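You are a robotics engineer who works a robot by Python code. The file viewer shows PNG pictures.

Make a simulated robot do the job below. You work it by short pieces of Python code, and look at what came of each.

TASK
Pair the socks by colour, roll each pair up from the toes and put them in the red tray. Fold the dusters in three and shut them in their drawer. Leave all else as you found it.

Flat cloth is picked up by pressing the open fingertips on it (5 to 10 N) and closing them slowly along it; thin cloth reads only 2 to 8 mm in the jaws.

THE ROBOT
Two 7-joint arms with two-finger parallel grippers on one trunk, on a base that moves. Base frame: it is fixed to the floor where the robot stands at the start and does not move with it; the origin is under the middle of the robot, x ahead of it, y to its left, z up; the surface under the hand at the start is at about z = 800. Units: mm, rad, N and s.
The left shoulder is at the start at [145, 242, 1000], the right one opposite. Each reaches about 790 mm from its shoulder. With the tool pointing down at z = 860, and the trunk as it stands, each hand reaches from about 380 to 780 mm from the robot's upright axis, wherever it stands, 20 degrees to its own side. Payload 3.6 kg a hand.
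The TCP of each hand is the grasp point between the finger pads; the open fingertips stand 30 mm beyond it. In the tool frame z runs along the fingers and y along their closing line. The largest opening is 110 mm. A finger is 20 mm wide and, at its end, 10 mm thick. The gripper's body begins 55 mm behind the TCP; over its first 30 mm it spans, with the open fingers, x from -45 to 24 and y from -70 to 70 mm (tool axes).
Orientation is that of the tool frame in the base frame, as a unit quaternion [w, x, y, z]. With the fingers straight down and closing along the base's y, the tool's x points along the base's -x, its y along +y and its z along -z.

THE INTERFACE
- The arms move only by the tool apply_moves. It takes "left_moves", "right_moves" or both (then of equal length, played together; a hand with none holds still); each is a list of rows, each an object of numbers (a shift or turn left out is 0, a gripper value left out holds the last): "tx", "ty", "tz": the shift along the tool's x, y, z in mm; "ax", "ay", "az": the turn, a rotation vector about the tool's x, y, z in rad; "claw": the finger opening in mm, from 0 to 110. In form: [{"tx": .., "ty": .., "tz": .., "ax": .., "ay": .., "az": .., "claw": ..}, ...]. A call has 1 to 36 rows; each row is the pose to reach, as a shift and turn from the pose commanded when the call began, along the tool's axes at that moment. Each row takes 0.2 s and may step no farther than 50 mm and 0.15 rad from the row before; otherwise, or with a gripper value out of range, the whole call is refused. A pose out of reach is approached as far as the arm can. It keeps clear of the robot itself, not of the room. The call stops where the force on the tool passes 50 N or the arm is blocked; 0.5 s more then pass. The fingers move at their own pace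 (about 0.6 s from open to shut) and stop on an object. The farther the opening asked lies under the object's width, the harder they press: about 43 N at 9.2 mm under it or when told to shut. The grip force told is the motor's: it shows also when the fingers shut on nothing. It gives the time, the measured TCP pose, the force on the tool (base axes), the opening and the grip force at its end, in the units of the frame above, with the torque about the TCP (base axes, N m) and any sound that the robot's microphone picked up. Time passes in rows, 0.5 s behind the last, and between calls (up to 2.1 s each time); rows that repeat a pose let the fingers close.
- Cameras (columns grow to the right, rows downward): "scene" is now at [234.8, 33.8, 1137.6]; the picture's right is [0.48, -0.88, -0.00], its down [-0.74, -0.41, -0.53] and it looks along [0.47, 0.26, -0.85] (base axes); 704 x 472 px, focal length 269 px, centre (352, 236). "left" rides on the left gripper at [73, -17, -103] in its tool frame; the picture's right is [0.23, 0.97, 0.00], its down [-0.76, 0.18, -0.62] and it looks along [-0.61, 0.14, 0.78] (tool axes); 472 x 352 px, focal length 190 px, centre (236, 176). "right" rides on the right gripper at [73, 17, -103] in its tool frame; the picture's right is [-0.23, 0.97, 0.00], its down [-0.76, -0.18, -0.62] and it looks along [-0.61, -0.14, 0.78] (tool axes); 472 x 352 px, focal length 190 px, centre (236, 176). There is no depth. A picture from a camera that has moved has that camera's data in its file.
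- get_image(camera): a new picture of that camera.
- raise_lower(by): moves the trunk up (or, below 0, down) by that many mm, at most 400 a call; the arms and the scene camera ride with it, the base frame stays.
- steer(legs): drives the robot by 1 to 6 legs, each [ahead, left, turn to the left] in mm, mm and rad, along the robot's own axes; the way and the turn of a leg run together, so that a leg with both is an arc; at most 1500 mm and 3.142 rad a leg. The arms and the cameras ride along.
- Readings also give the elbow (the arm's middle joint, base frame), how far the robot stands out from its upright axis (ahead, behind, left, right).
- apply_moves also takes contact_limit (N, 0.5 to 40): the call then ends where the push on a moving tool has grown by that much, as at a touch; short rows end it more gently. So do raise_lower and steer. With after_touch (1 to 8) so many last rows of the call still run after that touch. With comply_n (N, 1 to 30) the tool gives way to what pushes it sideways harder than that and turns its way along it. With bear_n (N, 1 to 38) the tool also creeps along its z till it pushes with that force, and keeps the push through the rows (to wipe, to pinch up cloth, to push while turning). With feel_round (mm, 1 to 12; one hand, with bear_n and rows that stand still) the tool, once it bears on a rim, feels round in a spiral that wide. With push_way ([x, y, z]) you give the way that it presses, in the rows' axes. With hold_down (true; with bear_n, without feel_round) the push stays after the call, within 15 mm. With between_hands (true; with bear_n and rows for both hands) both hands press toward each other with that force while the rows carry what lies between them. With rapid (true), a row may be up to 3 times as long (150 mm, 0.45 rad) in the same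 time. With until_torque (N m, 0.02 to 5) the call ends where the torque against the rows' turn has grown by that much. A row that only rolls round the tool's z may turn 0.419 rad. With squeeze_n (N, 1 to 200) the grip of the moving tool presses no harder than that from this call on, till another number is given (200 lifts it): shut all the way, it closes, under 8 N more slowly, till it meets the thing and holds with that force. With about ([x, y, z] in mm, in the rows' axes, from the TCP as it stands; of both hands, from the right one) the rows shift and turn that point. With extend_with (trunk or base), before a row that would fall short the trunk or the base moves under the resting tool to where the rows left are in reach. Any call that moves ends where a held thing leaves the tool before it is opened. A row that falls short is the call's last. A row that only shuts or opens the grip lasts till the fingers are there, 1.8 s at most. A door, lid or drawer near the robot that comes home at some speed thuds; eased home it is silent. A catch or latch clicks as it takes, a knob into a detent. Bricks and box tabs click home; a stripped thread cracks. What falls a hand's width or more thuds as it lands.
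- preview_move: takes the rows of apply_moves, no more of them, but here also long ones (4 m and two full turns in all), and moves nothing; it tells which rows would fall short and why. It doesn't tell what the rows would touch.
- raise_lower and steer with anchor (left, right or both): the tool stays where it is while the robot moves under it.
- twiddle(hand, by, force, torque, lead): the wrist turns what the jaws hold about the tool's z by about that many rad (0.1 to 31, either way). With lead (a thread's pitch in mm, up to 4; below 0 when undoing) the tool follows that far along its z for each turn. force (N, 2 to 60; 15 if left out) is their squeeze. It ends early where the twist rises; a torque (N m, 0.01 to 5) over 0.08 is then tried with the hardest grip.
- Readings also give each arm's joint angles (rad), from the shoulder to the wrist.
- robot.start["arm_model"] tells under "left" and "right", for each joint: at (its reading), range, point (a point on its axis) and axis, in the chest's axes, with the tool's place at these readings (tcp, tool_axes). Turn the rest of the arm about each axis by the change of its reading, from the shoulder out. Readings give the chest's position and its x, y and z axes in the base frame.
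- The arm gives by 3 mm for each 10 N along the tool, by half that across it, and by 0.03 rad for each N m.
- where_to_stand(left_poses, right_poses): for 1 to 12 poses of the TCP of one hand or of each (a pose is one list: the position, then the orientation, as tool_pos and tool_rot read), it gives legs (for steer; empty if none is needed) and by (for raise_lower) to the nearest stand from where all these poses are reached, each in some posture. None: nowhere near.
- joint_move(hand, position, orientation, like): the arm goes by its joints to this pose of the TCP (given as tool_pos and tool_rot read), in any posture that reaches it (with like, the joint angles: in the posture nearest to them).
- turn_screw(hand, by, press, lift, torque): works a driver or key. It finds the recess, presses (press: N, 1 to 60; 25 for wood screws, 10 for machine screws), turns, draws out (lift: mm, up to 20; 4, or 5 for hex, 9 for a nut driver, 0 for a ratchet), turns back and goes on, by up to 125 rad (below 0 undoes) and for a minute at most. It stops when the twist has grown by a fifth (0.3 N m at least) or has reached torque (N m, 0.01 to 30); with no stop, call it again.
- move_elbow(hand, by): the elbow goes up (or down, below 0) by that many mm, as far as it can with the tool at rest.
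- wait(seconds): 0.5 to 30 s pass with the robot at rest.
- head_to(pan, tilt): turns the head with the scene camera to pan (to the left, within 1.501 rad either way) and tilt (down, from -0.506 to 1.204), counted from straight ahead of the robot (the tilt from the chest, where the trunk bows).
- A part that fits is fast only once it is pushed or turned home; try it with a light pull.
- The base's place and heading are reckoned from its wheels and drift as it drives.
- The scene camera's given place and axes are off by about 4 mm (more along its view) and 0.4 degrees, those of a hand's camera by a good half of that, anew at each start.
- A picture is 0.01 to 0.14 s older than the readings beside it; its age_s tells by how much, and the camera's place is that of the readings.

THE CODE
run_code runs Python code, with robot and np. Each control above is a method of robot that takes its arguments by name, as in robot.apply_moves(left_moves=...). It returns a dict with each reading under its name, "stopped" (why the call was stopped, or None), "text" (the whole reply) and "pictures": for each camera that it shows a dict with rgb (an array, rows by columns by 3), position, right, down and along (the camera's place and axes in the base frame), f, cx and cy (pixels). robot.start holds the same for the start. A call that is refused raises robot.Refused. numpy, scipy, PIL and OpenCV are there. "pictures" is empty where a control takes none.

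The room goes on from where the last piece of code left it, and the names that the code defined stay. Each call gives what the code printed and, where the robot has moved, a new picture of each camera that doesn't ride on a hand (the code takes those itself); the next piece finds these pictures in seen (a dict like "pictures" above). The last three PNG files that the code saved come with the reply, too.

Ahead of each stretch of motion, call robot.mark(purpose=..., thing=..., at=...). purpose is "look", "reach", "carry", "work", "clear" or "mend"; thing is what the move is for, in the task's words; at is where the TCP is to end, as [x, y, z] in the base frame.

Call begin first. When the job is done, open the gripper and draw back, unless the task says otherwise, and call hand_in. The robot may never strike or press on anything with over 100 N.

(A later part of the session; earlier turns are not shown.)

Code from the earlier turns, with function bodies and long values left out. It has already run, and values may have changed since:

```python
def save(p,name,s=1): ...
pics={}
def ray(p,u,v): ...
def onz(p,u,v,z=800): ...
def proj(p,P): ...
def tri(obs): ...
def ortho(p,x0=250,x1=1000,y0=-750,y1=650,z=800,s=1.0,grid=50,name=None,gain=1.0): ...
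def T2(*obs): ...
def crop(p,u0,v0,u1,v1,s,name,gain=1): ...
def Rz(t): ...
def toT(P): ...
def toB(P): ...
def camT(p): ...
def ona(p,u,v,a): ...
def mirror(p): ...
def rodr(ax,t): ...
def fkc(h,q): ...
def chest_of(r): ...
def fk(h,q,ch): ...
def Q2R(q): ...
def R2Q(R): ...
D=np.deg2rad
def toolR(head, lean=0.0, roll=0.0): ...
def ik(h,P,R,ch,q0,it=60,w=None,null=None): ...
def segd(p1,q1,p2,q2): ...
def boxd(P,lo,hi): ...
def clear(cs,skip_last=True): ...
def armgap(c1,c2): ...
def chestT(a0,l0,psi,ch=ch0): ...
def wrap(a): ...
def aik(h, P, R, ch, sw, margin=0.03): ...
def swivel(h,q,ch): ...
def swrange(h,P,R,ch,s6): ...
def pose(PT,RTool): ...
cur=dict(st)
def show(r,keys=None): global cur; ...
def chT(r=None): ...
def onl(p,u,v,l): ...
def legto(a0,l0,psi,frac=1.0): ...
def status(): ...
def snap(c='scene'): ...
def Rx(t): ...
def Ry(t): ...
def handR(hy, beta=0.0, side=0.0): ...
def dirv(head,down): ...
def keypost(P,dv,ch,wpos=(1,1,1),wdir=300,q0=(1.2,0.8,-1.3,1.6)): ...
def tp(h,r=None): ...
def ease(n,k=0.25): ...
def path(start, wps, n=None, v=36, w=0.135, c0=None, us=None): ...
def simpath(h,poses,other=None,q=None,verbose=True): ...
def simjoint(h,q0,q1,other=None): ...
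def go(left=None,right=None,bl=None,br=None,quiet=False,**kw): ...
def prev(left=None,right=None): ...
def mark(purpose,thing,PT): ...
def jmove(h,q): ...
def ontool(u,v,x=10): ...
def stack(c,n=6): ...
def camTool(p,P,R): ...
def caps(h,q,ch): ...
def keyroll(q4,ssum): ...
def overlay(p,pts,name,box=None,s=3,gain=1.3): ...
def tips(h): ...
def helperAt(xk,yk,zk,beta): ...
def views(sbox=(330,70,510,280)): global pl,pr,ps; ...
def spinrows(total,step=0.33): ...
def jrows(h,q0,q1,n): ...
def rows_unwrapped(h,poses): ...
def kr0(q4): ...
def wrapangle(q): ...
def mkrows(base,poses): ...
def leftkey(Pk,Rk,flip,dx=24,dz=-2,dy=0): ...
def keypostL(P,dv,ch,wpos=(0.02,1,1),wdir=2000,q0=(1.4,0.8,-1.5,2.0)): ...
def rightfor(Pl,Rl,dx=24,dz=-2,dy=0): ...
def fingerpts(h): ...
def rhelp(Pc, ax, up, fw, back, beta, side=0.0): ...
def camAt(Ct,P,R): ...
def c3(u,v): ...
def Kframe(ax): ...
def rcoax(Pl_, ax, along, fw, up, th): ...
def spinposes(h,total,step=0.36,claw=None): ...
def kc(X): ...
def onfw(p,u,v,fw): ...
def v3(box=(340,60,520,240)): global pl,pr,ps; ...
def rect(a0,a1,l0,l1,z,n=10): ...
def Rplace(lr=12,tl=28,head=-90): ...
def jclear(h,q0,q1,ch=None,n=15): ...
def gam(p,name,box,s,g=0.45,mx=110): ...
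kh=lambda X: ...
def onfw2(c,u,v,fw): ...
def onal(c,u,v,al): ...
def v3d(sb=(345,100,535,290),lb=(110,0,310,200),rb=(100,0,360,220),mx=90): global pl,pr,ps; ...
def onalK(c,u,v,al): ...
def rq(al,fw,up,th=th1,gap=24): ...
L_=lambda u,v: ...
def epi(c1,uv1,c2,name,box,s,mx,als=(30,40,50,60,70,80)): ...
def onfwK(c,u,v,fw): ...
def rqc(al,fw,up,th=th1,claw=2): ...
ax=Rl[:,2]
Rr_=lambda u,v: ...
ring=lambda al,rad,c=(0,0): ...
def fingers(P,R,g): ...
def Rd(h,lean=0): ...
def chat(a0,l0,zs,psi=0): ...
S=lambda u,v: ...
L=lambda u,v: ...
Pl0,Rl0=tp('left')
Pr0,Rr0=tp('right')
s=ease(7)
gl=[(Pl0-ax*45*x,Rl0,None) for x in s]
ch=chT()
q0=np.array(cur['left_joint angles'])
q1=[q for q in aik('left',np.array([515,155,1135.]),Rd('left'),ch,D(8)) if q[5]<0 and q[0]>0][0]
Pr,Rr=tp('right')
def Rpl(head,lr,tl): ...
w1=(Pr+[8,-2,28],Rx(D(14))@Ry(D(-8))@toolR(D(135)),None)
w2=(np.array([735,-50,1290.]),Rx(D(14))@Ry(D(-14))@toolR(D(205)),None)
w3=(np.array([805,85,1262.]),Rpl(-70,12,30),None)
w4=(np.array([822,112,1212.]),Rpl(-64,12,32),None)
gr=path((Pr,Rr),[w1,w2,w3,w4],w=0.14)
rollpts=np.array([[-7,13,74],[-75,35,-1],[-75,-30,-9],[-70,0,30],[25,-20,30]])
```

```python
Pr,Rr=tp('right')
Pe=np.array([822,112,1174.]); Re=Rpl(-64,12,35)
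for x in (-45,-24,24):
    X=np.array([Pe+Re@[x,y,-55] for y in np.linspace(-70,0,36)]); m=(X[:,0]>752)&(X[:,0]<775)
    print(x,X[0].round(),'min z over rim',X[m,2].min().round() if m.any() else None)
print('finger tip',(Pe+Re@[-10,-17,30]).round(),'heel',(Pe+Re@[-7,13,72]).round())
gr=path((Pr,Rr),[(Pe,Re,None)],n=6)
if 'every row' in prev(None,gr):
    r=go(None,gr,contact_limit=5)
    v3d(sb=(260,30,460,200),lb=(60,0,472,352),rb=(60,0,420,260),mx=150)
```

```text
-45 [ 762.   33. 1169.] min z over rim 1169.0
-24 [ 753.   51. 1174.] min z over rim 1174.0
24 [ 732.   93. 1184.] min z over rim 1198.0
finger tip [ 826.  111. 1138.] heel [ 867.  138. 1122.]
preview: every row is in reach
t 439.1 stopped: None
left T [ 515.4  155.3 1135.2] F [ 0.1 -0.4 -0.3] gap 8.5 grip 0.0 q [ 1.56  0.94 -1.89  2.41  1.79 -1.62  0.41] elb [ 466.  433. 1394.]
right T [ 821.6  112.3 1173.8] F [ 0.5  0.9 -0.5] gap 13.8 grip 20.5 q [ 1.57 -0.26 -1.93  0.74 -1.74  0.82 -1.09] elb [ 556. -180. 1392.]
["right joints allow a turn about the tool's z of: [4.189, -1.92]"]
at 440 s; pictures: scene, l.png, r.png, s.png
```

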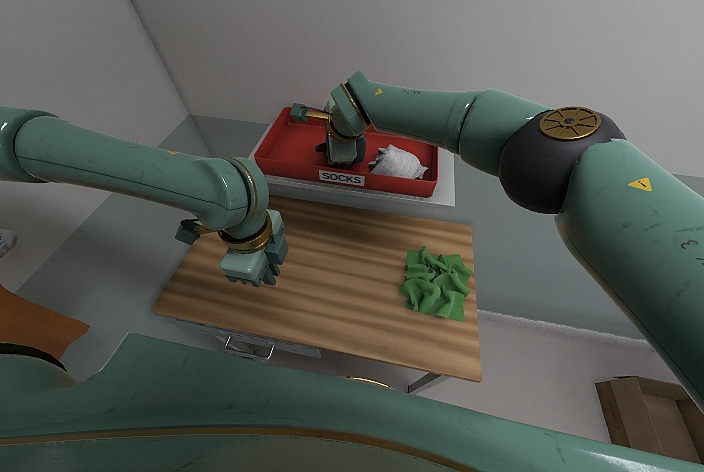

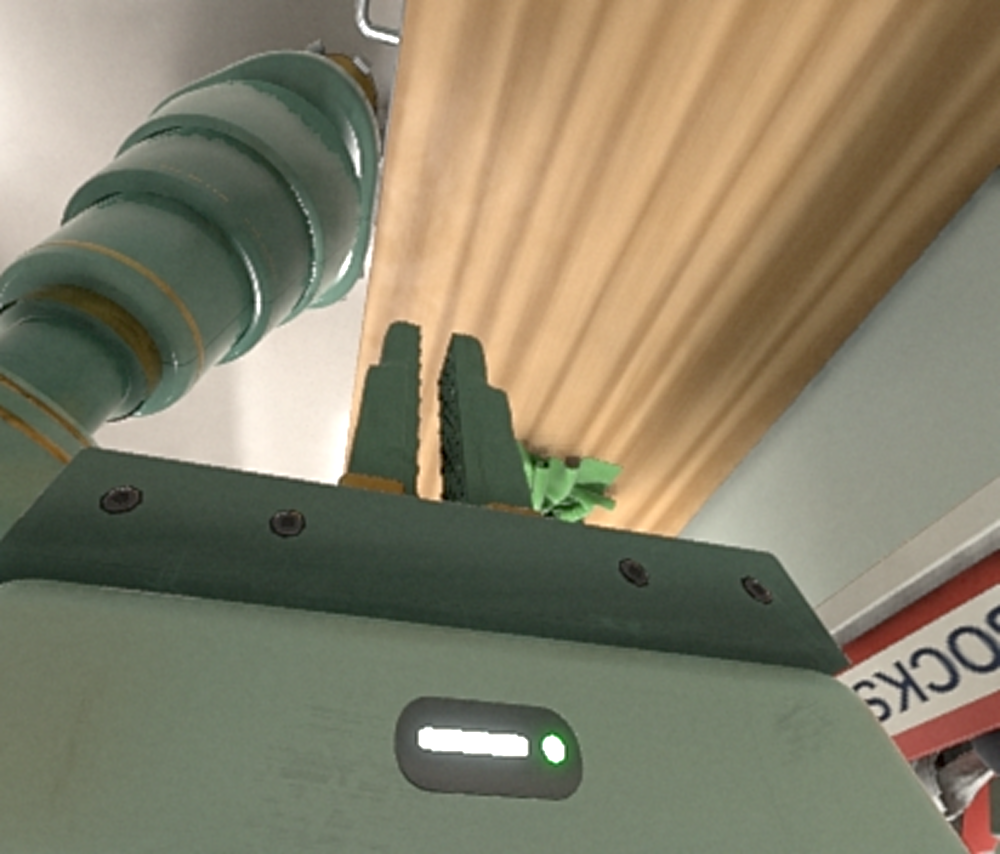

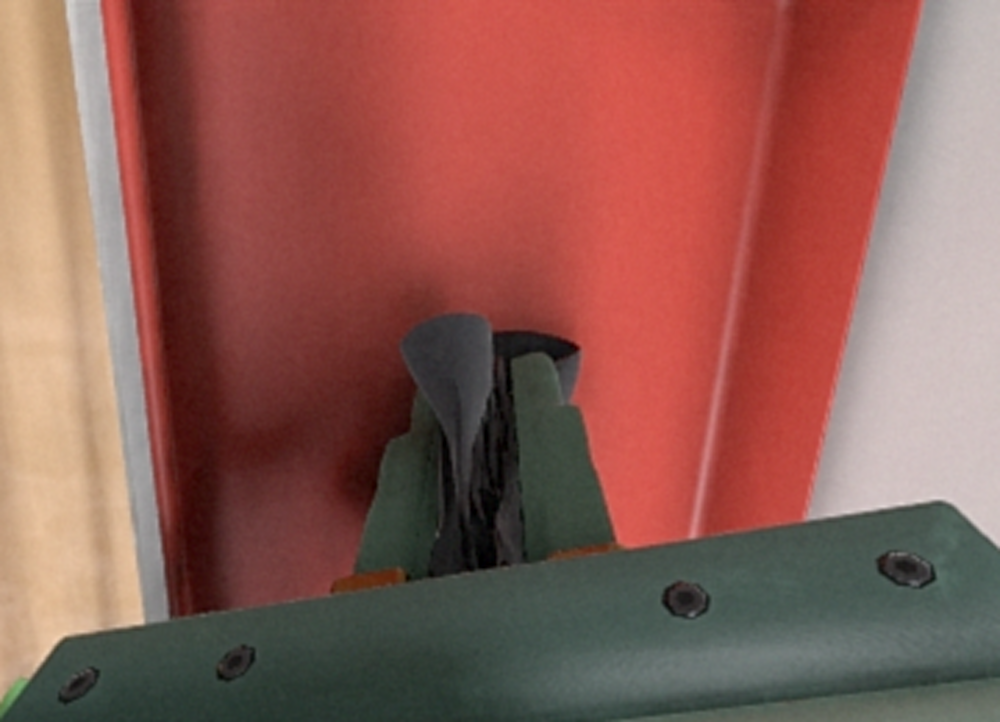

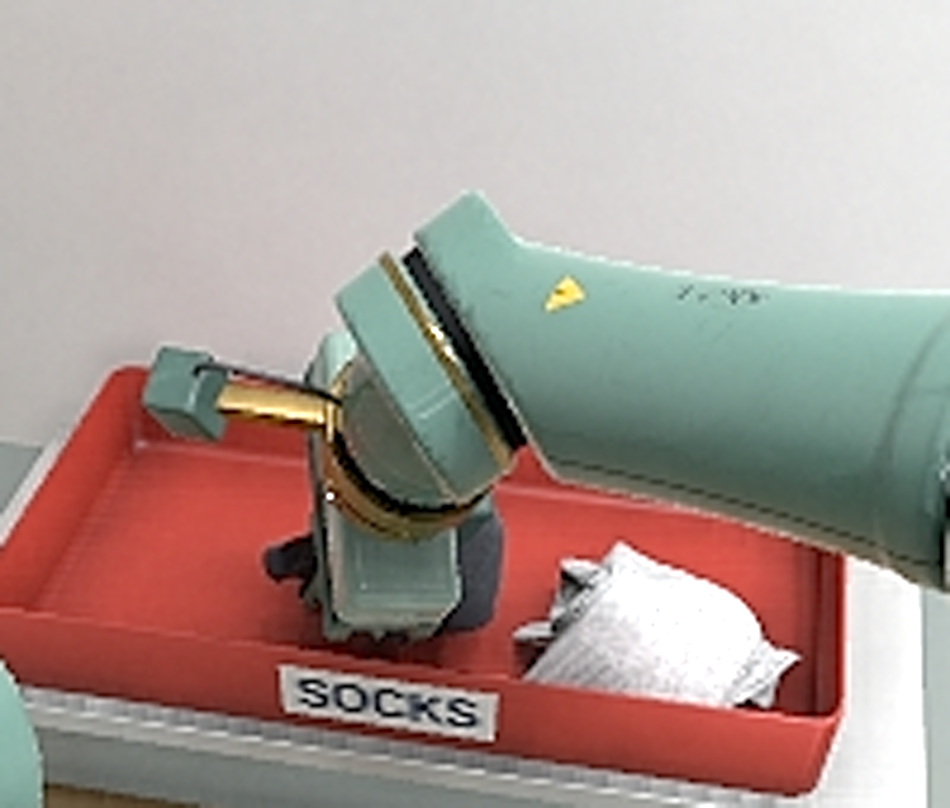

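```python
Pr,Rr=tp('right')
P1=Pr+Rr@[2,7,-1]; P2=Pr+Rr@[26,10,-14]; P3=Pr+Rr@[44,18,-48]
gr=[(Pr+Rr@[0,3,0],Rr,22),(P1,Rr,32)]+path((P1,Rr),[(P2,Rr,36),(P3,Rr,40),(np.array([745,70,1290.]),Rpl(-70,14,24),45)],c0=32,v=24)
for P,R,c in gr: print(P.round(),(P+R@[0,-c/2-10,30]).round(),(P+R@[-24,-70,-55]).round())
simpath('right',gr)
if 'every row' in prev(None,gr):
    mark('clear','dark sock roll',gr[-1][0])
    r=go(None,gr)
    v3d(sb=(260,60,460,220),lb=(60,0,472,352),rb=(60,0,420,260),mx=130)
```

```text
[ 824.  113. 1175.] [ 820.  120. 1140.] [ 755.   52. 1176.]
[ 826.  115. 1179.] [ 818.  121. 1140.] [ 757.   54. 1179.]
[ 822.  121. 1183.] [ 814.  127. 1144.] [ 753.   60. 1183.]
[ 814.  131. 1193.] [ 806.  136. 1153.] [ 745.   70. 1193.]
[ 806.  135. 1210.] [ 796.  139. 1170.] [ 737.   73. 1210.]
[ 797.  136. 1229.] [ 787.  141. 1189.] [ 728.   75. 1230.]
[ 788.  134. 1244.] [ 776.  138. 1203.] [ 718.   74. 1247.]
[ 778.  126. 1258.] [ 764.  130. 1217.] [ 708.   67. 1264.]
[ 768.  113. 1270.] [ 752.  117. 1230.] [ 697.   54. 1279.]
[ 758.   95. 1281.] [ 740.   98. 1241.] [ 686.   38. 1293.]
[ 749.   79. 1287.] [ 730.   82. 1248.] [ 678.   22. 1302.]
[ 745.   70. 1290.] [ 725.   73. 1251.] [ 674.   14. 1305.]
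sim right 12 rows err 0.0 gap 111 {'shelf': 19, 'tray': -14} qend [ 1.91 -0.02 -1.87  1.27 -1.67  1.11 -0.88]
preview: every row is in reach
t 442.6 stopped: None
left T [ 515.4  155.2 1135.2] F [-0.1 -0.3 -0.2] gap 8.5 grip 0.0 q [ 1.56  0.94 -1.89  2.41  1.79 -1.62  0.41] elb [ 466.  433. 1393.]
right T [ 745.2   69.2 1290.7] F [ 0.8  0.7 -0.8] gap 45.8 grip 0.0 q [ 1.92 -0.01 -1.87  1.28 -1.67  1.1  -0.87] elb [ 561. -255. 1499.]
["right joints allow a turn about the tool's z of: [3.84, -2.094]"]
at 443 s; pictures: scene, l.png, r.png, s.png
```

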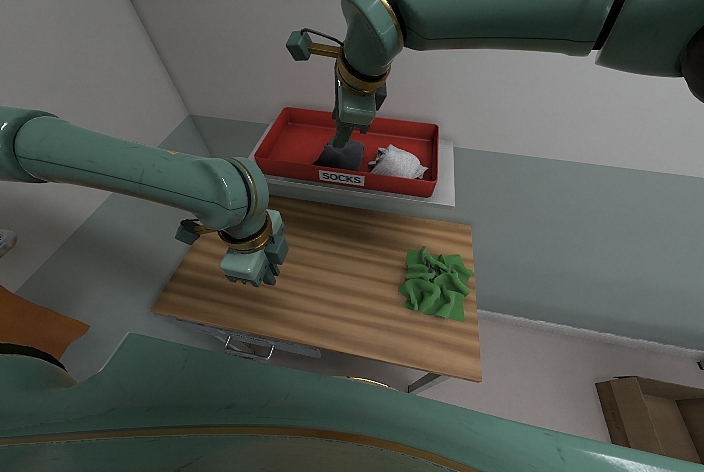

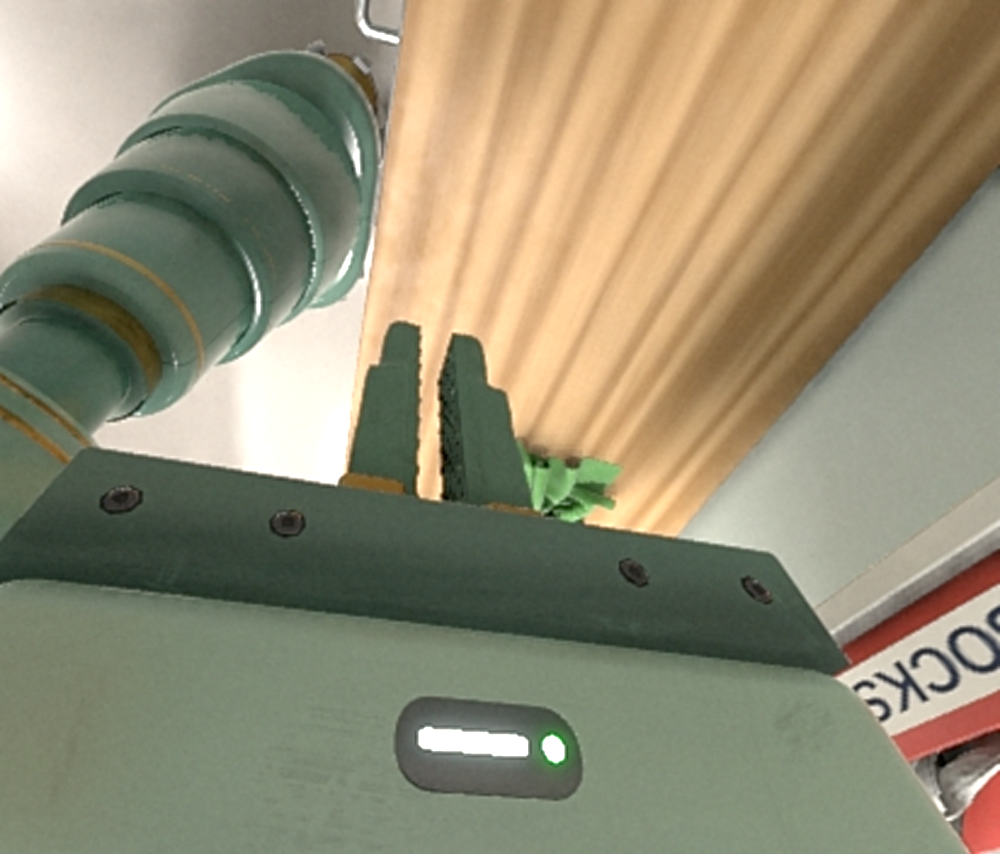

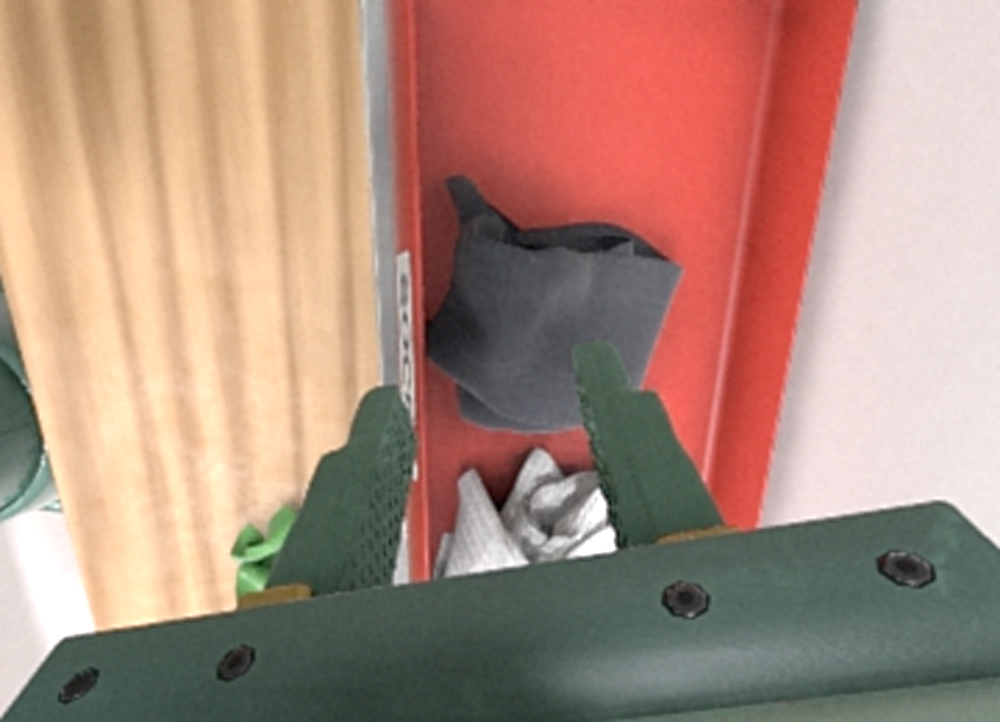

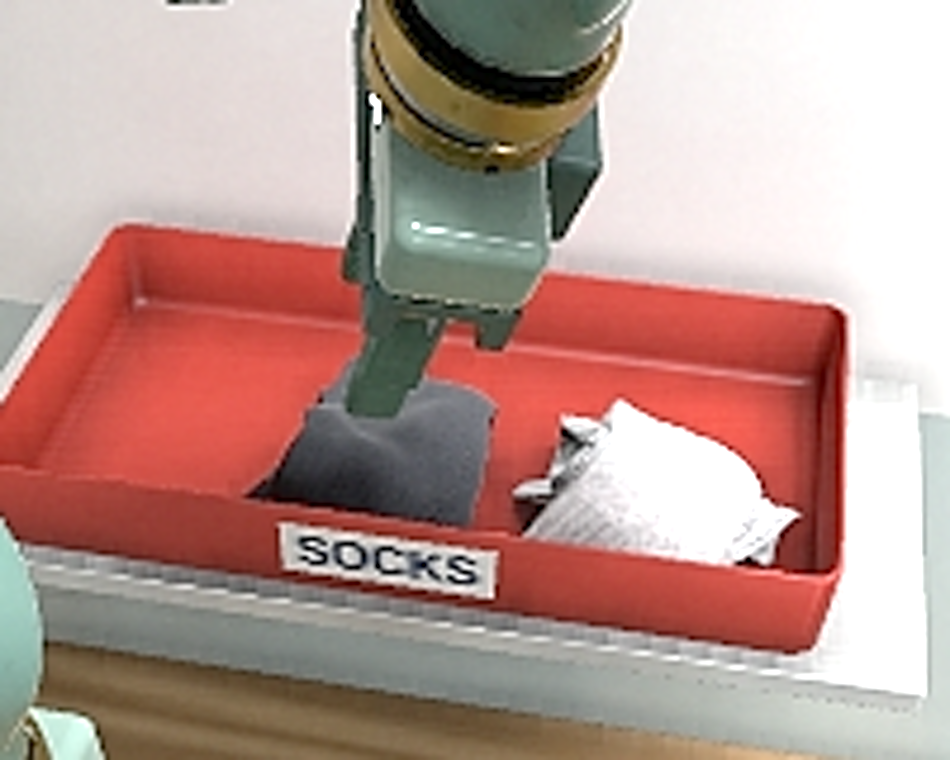

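```python
pr=stack('right',8); pics['darkroll']=pr
gam(pr,'r.png',(200,50,320,215),7,0.8,110)
ortho(camT(pr),x0=740,x1=960,y0=-40,y1=220,z=1150,s=4,grid=20,name='o.png',gain=2.4)
```

```text
at 443 s; pictures: r.png, o.png
```

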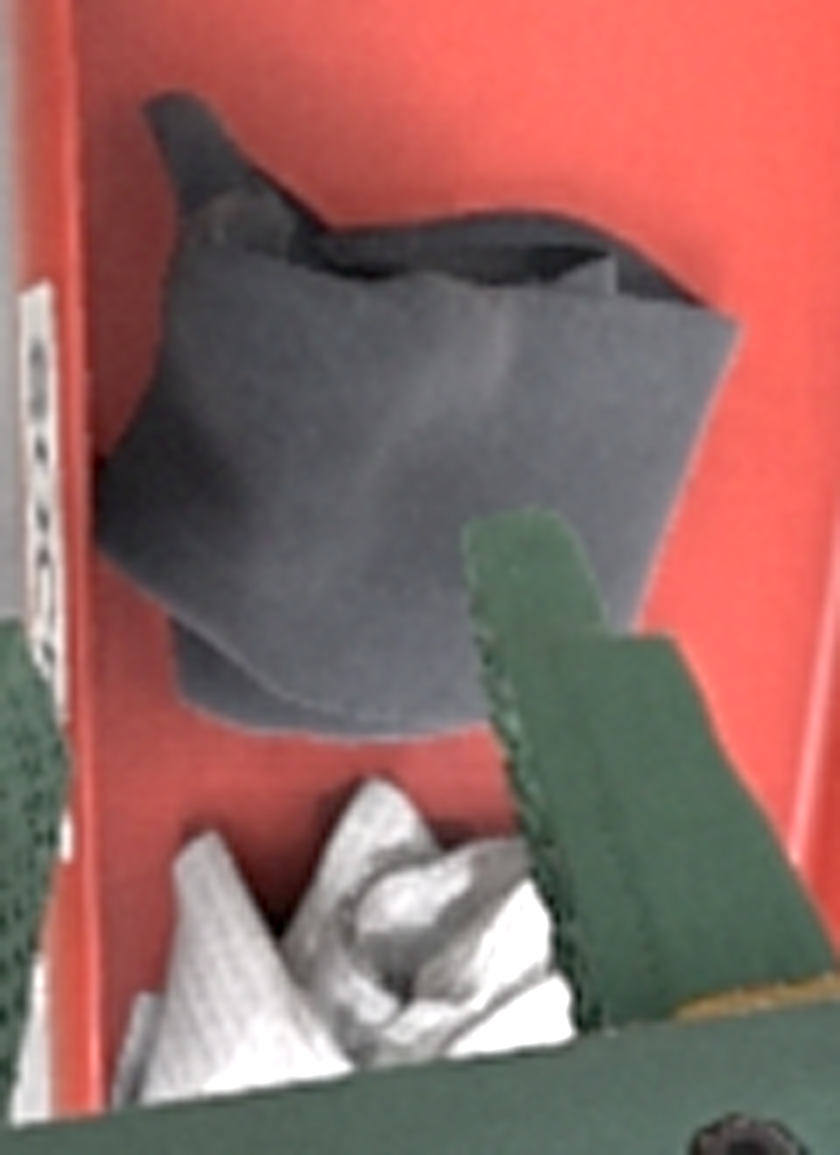

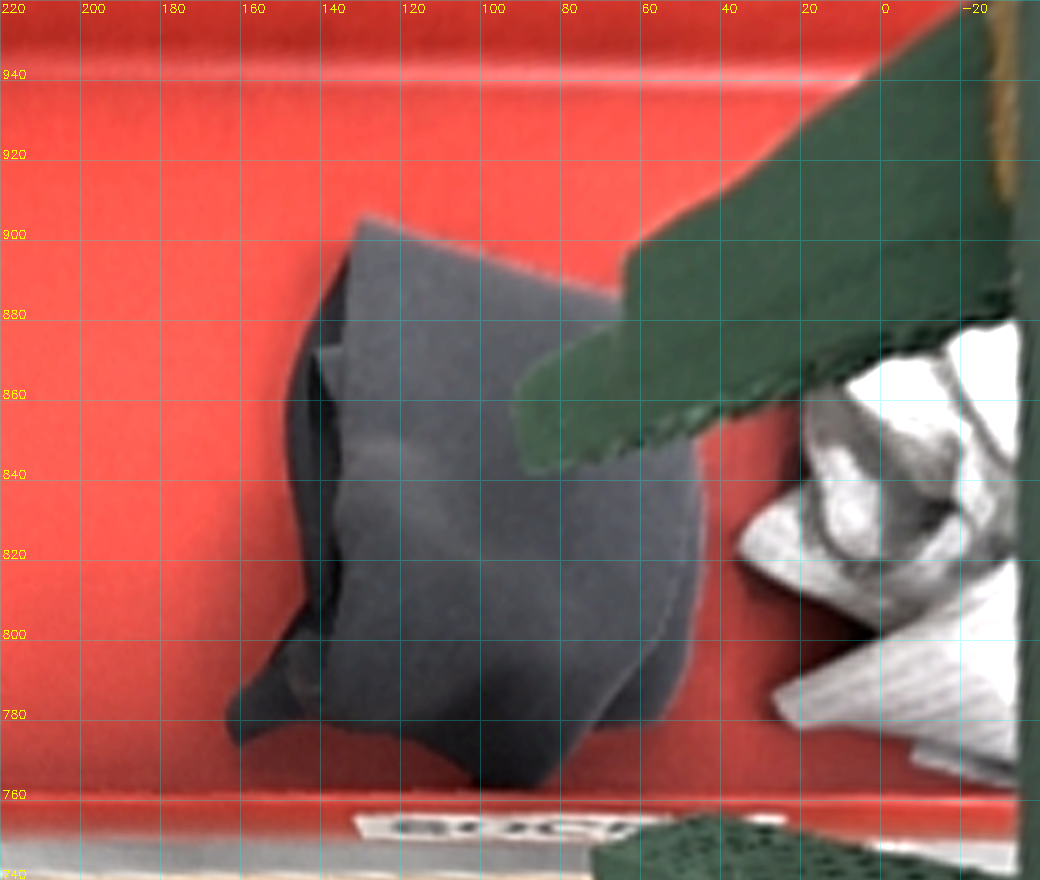

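```python
ps=stack('scene',8)
gam(ps,'s.png',(305,125,385,180),12,0.8,100)
cs_,cr_=camT(ps),camT(pr); print(cr_['position'].round(),cs_['position'].round())
Rr_=lambda u,v:(cr_,200+u/7,50+v/7)
pts=dict(cuffL=(165,95),cuffLbase=(185,240),D1tip=(100,530),D1tip2=(105,460),D3R=(180,700),D3R0=(170,620),heel=(738,322),rightend=(400,742),lefttop=(430,275),leftbot=(520,212),inner=(612,258))
for k,(u,v) in pts.items():
    c,uu,vv=Rr_(u,v); out=[]
    for z in (1130,1145,1160,1175,1190):
        X=onz(c,uu,vv,z); uv,_=proj(cs_,X[None]); out.append((z,int(X[0]),int(X[1]),(int((uv[0,0]-305)*12),int((uv[0,1]-125)*12))))
    print(k,out)
```

```text
[ 704.  104. 1407.] [ 327.  -31. 1554.]
cuffL [(1130, 783, 167, (33, 563)), (1145, 779, 164, (33, 519)), (1160, 774, 160, (33, 473)), (1175, 770, 157, (34, 424)), (1190, 766, 153, (34, 373))]
cuffLbase [(1130, 787, 142, (162, 567)), (1145, 782, 140, (158, 523)), (1160, 778, 138, (154, 477)), (1175, 773, 136, (150, 428)), (1190, 769, 134, (146, 377))]
D1tip [(1130, 768, 87, (417, 672)), (1145, 765, 88, (405, 624)), (1160, 761, 89, (392, 573)), (1175, 758, 90, (379, 519)), (1190, 754, 91, (365, 463))]
D1tip2 [(1130, 770, 101, (348, 657)), (1145, 766, 101, (338, 609)), (1160, 762, 101, (328, 559)), (1175, 759, 101, (317, 506)), (1190, 755, 101, (306, 451))]
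D3R [(1130, 785, 51, (621, 639)), (1145, 781, 54, (603, 592)), (1160, 776, 57, (584, 542)), (1175, 772, 59, (564, 490)), (1190, 767, 62, (542, 436))]
D3R0 [(1130, 783, 68, (530, 634)), (1145, 779, 70, (515, 587)), (1160, 774, 72, (499, 538)), (1175, 770, 74, (482, 486)), (1190, 766, 76, (464, 431))]
heel [(1130, 920, 132, (374, 169)), (1145, 908, 130, (365, 140)), (1160, 897, 129, (355, 110)), (1175, 885, 127, (345, 78)), (1190, 873, 126, (334, 44))]
rightend [(1130, 838, 38, (734, 467)), (1145, 831, 42, (714, 428)), (1160, 824, 45, (692, 386)), (1175, 816, 49, (668, 341)), (1190, 809, 52, (644, 295))]
lefttop [(1130, 841, 138, (252, 395)), (1145, 833, 136, (246, 358)), (1160, 826, 134, (239, 319)), (1175, 818, 133, (233, 278)), (1190, 811, 131, (225, 235))]
leftbot [(1130, 861, 151, (216, 325)), (1145, 853, 149, (211, 290)), (1160, 844, 146, (206, 254)), (1175, 836, 144, (200, 216)), (1190, 827, 141, (194, 176))]
inner [(1130, 885, 144, (281, 260)), (1145, 875, 141, (274, 228)), (1160, 865, 139, (267, 195)), (1175, 855, 137, (259, 159)), (1190, 846, 135, (251, 122))]
at 443 s; pictures: s.png
```

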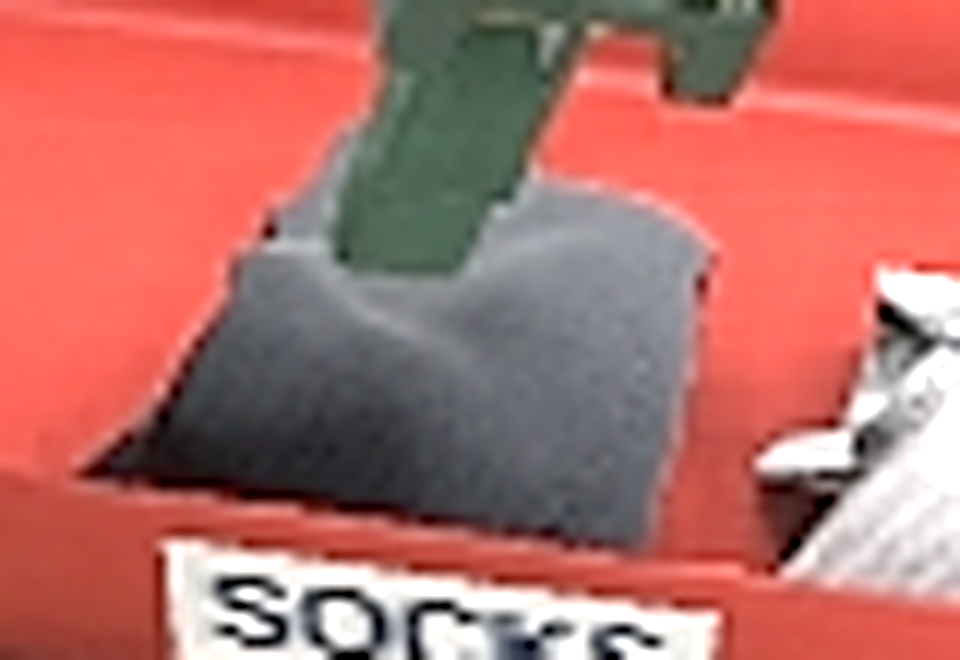

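```python
g=pics['greyroll']; print(camT(g)['position'].round())
overlay(g,[],'g.png',(200,15,340,155),7,0.95)
overlay(pr,[],'r.png',(200,145,310,220),9,1.0)
overlay(ps,[],'s.png',(360,135,440,190),12,1.0)
```

```text
[ 713.  -44. 1428.]
at 443 s; pictures: g.png, r.png, s.png
```

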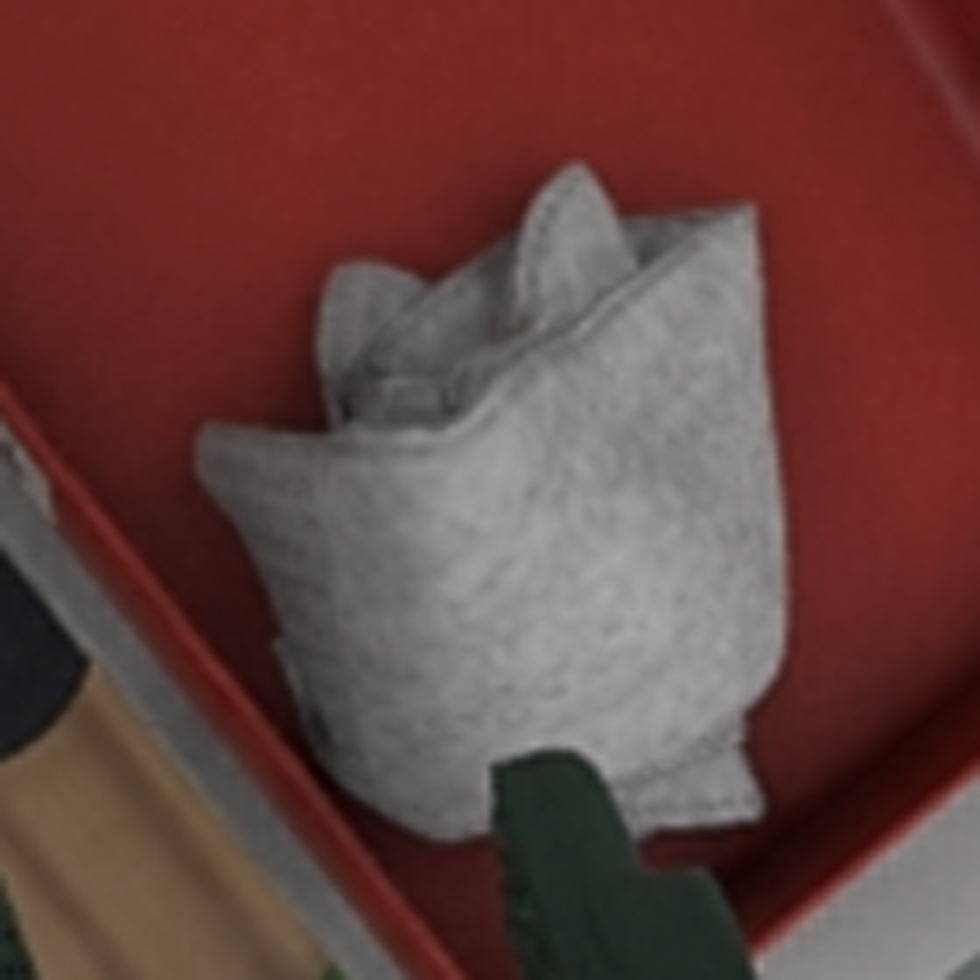

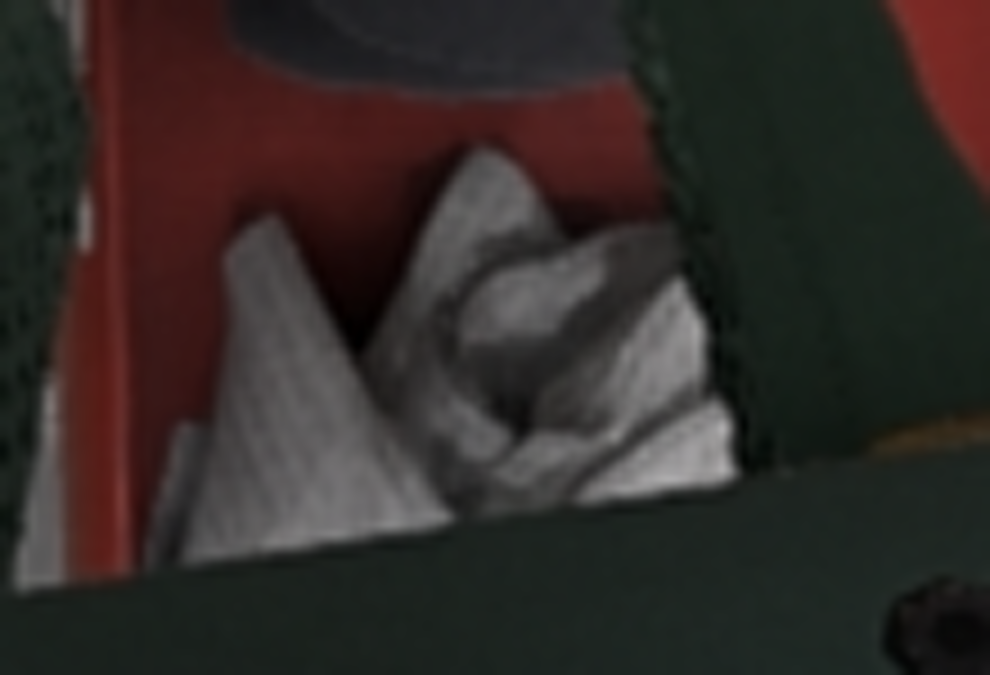

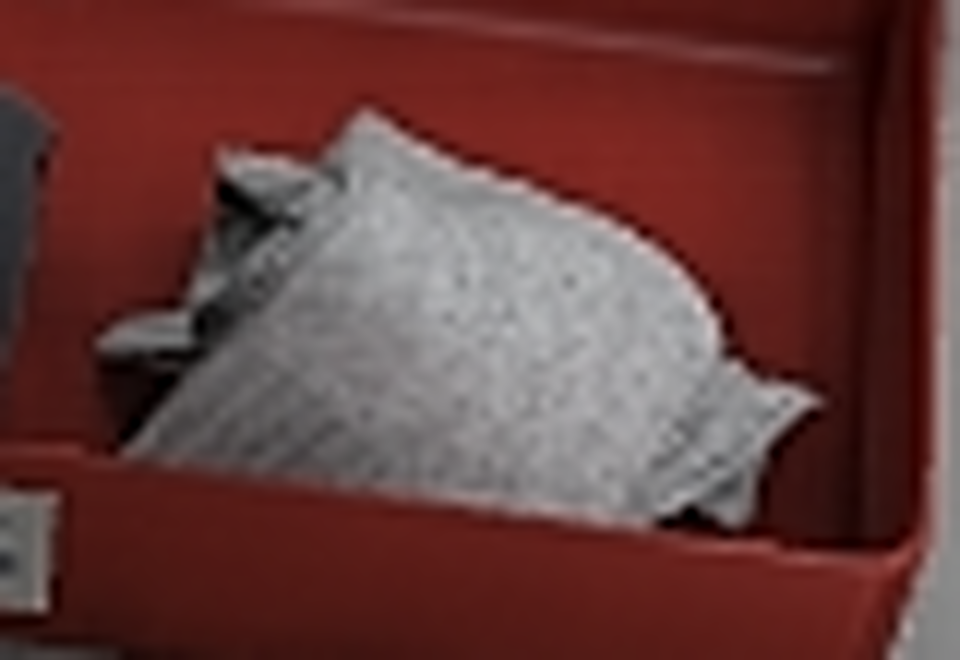

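```python
ortho(camT(g),x0=740,x1=960,y0=-140,y1=120,z=1152,s=4,grid=20,name='o.png',gain=1.3)
ortho(camT(ps),x0=740,x1=980,y0=-140,y1=200,z=1160,s=3,grid=20,name='o2.png',gain=1.8)
```

```text
at 443 s; pictures: o.png, o2.png
```

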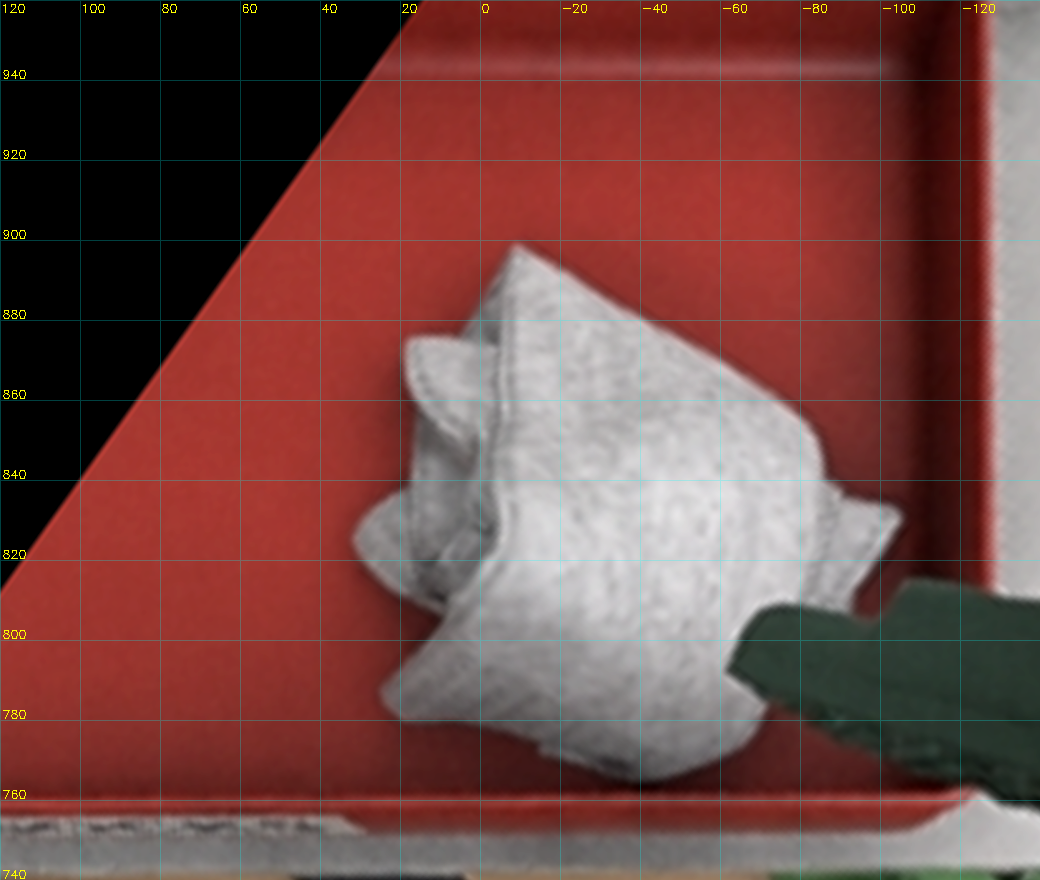

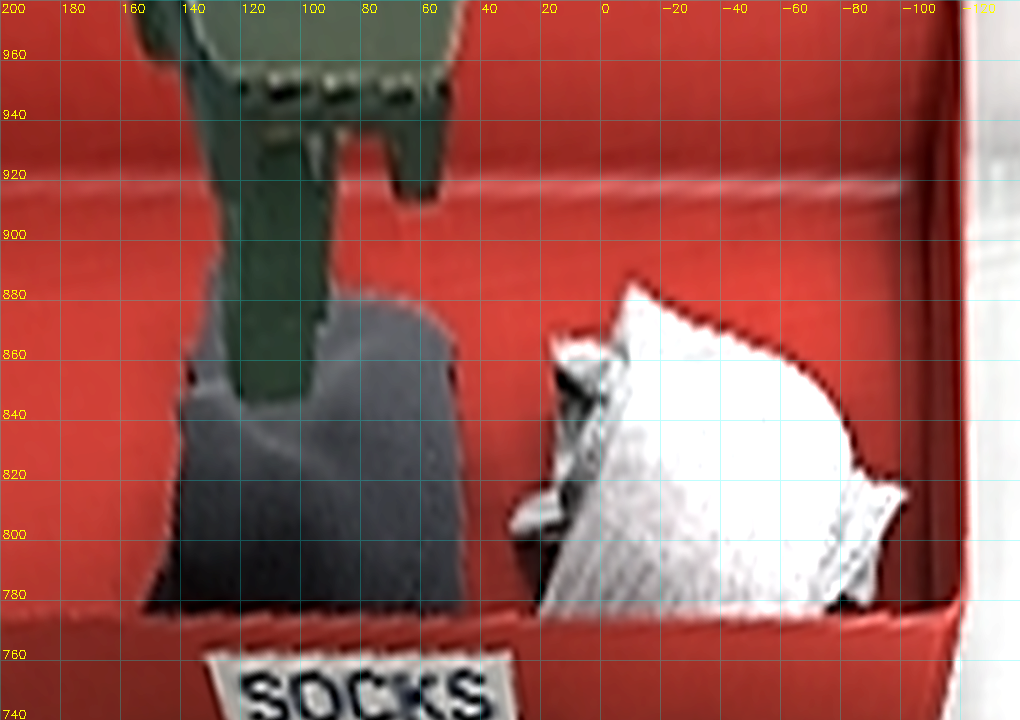

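```python
ortho(camT(ps),x0=580,x1=900,y0=-360,y1=-60,z=805,s=3.2,grid=20,name='o.png',gain=1.9)
overlay(ps,[],'s.png',(390,235,485,330),10,1.8)
print(cur['trunk travel left (down, up)'],cur['stands out'])
```

```text
[-521.0, 242.0] [550.0, 300.0, 550.0, 300.0]
at 443 s; pictures: o.png, s.png
```

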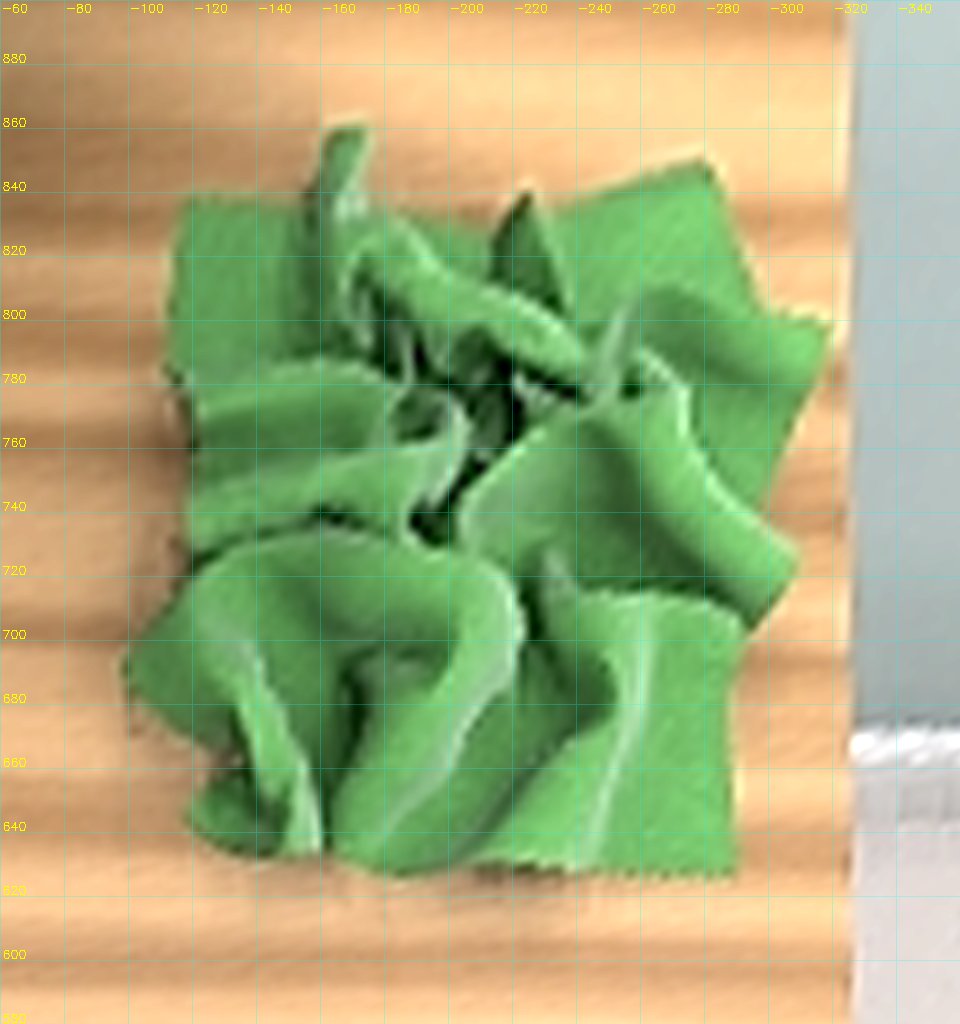

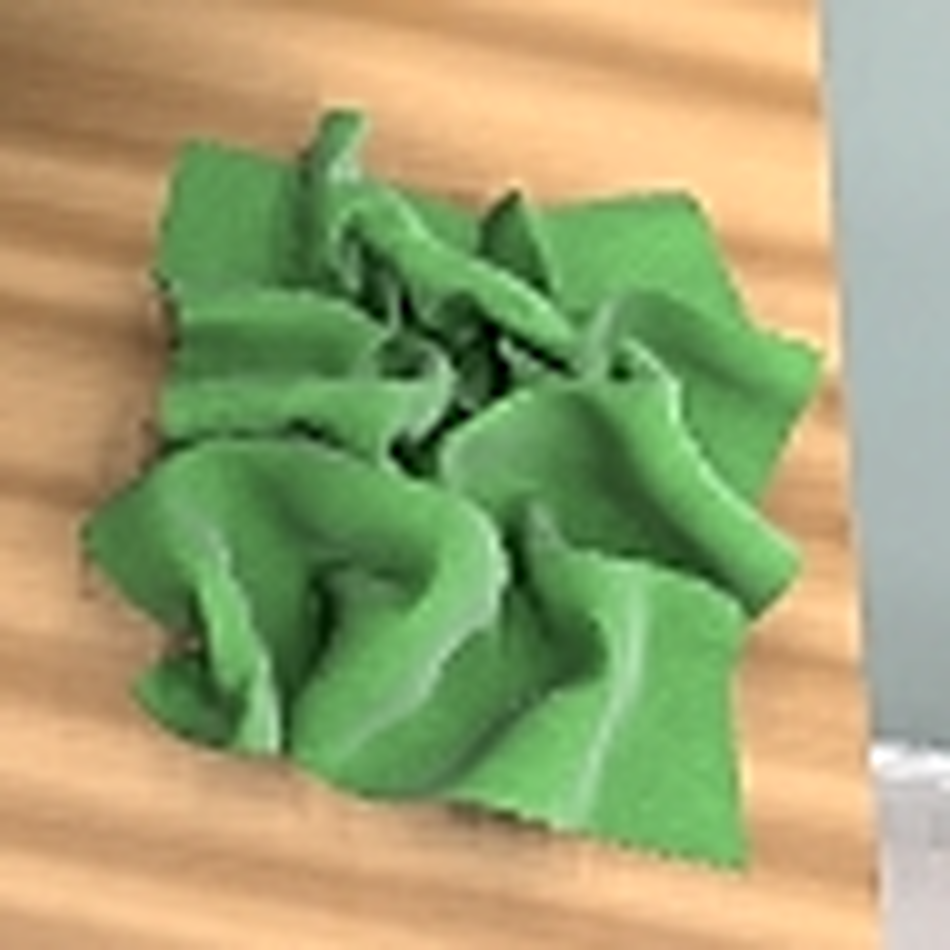

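```python
def Rd(h,lean=0,out=0,yaw=0):
    sg=1 if h=='left' else -1
    return Rz(D(yaw))@Ry(D(-lean))@Rx(D(-sg*out))@toolR(D(-90*sg))
print(Rd('left',0,10)[:,2].round(2),Rd('right',0,10)[:,2].round(2))
ch=chT(); q0=np.array(cur['right_joint angles'])
for P,sw in (([610,-285,1170],10),([600,-285,1190],20)):
    q1=[q for q in aik('right',np.array(P,float),Rd('right',0,8),ch,D(sw)) if q[5]<0 and q[0]>0][0]; print(q1.round(2),fk('right',q1,ch)[2][3].round())
    simjoint('right',q0,q1)
```

```text
[ 0.   -0.17 -0.98] [ 0.    0.17 -0.98]
[ 1.72  1.03 -1.89  2.09  2.01 -1.46 -0.12] [ 446. -541. 1422.]
0.0 [ 744.   70. 1291.] [ 0.31  0.35 -0.88] gap 117 {'tray': 84}
0.12 [ 718.   82. 1305.] [ 0.12  0.65 -0.75] gap 110 {'tray': 106}
0.25 [ 721.   78. 1341.] [ 0.11  0.86 -0.49] gap 128 {}
0.38 [ 754.   44. 1370.] [ 0.3   0.92 -0.26] gap 174 {}
0.5 [ 795.  -19. 1367.] [ 0.55  0.81 -0.21] gap 226 {}
0.62 [ 815. -100. 1326.] [ 0.73  0.59 -0.35] gap 271 {'tray': 111}
0.75 [ 790. -180. 1260.] [ 0.69  0.36 -0.63] gap 310 {'shelf': 108, 'tray': 74}
0.88 [ 716. -243. 1200.] [ 0.42  0.2  -0.89] gap 326 {'shelf': 74, 'tray': 108}
1.0 [ 610. -285. 1170.] [ 0.    0.14 -0.99] gap 340 {}
[ 2.04  0.98 -2.22  2.14  2.08 -1.29 -0.18] [ 443. -534. 1476.]
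0.0 [ 744.   70. 1291.] [ 0.31  0.35 -0.88] gap 117 {'tray': 84}
0.12 [ 719.   74. 1304.] [ 0.13  0.61 -0.78] gap 113 {'tray': 104}
0.25 [ 719.   67. 1336.] [ 0.11  0.82 -0.57] gap 130 {}
0.38 [ 745.   36. 1364.] [ 0.27  0.89 -0.37] gap 172 {}
0.5 [ 782.  -23. 1367.] [ 0.51  0.81 -0.3 ] gap 226 {}
0.62 [ 802. -102. 1336.] [ 0.69  0.6  -0.41] gap 269 {}
0.75 [ 779. -184. 1279.] [ 0.67  0.37 -0.65] gap 309 {'tray': 91}
0.88 [ 708. -248. 1221.] [ 0.42  0.19 -0.89] gap 331 {'shelf': 94, 'tray': 118}
1.0 [ 600. -285. 1190.] [ 0.    0.14 -0.99] gap 341 {}
at 443 s; pictures: none, as the robot has not moved
```

```python
mark('reach','duster',[600,-285,1190])
r=jmove('right',q1)
Pl,Rl=tp('left')
gl=path((Pl,Rl),[(np.array([605,-100,1190.]),Rd('left',0,8),45)],c0=8.5)
simpath('left',gl)
if not r['stopped'] and 'every row' in prev(gl):
    mark('reach','duster',[605,-100,940])
    r=go(gl); status()
    if tp('left')[0][1]<-90 and toT(cur['left_elbow'] if 'left_elbow' in cur else [0,0,0])[1]<420:
        r=robot.raise_lower(by=-250); show(r); status(); print(chT()[0],cur['stands out'])
```

```text
t 447.8 stopped: None
left T [ 515.8  155.1 1135.1] F [-0.2 -0.6 -0.1] gap 8.5 grip 0.1 q [ 1.56  0.94 -1.89  2.41  1.79 -1.62  0.4 ] elb [ 465.  433. 1394.]
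right T [ 600.7 -284.6 1190.7] F [ 0.   0.2 -0.5] gap 45.8 grip 0.1 q [ 2.01  1.   -2.17  2.14  2.07 -1.32 -0.15] elb [ 444. -536. 1470.]
sim left 10 rows err 0.0 gap 89 {'tray': 110, 'wallL': 115} qend [ 1.61  0.14 -1.68  1.71  2.04 -1.57  0.46]
preview: every row is in reach
t 450.4 stopped: None
left T [ 605.6 -100.3 1190.2] F [-0.3 -0.2 -0.2] gap 43.5 grip 0.0 q [ 1.62  0.14 -1.69  1.71  2.04 -1.57  0.46] elb [ 574.  211. 1413.]
right T [ 600.7 -284.6 1190.7] F [ 0.1  0.6 -0.5] gap 45.8 grip 0.0 q [ 2.01  1.   -2.17  2.14  2.07 -1.32 -0.15] elb [ 444. -536. 1470.]
["left joints allow a turn about the tool's z of: [4.014, -3.316]"]
left swivel 6 {'shelf': 136, 'tray': 112, 'brL': 360, 'brR': 234, 'wallL': 327, 'wallB': 306, 'table': 443, 'towel': 302, 'rail': 297}
right swivel 18 {'shelf': 173, 'tray': 196, 'brL': 590, 'brR': 266, 'wallL': 826, 'wallB': 310, 'table': 443, 'towel': 766, 'rail': 764}
gap 88 base [232. -46.   0.] 0.008
t 454.1 stopped: None
left T [ 605.6 -100.1  940.8] F [-0.  -0.2 -0.1] gap 43.5 grip 0.1 q [ 1.86  0.13 -1.76  1.91  2.01 -1.47  0.62] elb [ 628.  210. 1185.]
right T [ 600.3 -285.3  941. ] F [ 0.2  0.4 -0.5] gap 45.8 grip 0.2 q [ 1.72  1.18 -1.64  2.35  2.05 -1.66  0.1 ] elb [ 463. -564. 1149.]
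left swivel 11 {'shelf': 73, 'tray': 69, 'brL': 192, 'brR': 177, 'wallL': 329, 'wallB': 303, 'table': 193, 'towel': 260, 'rail': 258}
right swivel 2 {'shelf': 144, 'tray': 192, 'brL': 566, 'brR': 217, 'wallL': 826, 'wallB': 310, 'table': 193, 'towel': 748, 'rail': 748}
gap 89 base [232. -46.   0.] 0.008
[ 297.20440113  -46.34429788 1157.9       ] [460.0, 300.0, 320.0, 580.0]
at 454 s; pictures: scene
```

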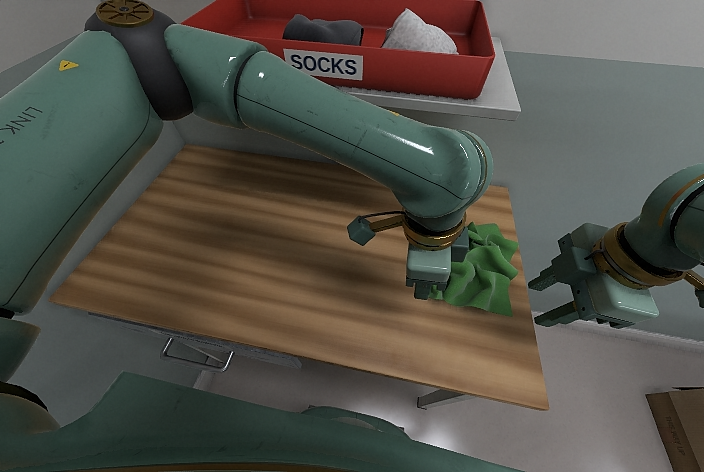

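```python
pl=stack('left',3); pr=stack('right',3); ps=stack('scene',3)
pics['dL']=pl; pics['dR']=pr; pics['dS']=ps
overlay(pl,[],'l.png',(200,40,440,220),4,1.5); overlay(pr,[],'r.png',(40,40,280,220),4,1.5)
overlay(ps,[],'s.png',(410,210,530,325),8,1.7)
print(chT())
```

```text
(array([ 297.20440113,  -46.34429788, 1157.9       ]), array([[ 9.84672529e-01, -2.48001479e-03,  1.74605908e-01],
       [ 2.50212648e-03,  1.00001037e+00,  3.83311257e-04],
       [-1.74600000e-01,  1.00000000e-04,  9.84600000e-01]]))
at 454 s; pictures: l.png, r.png, s.png
```

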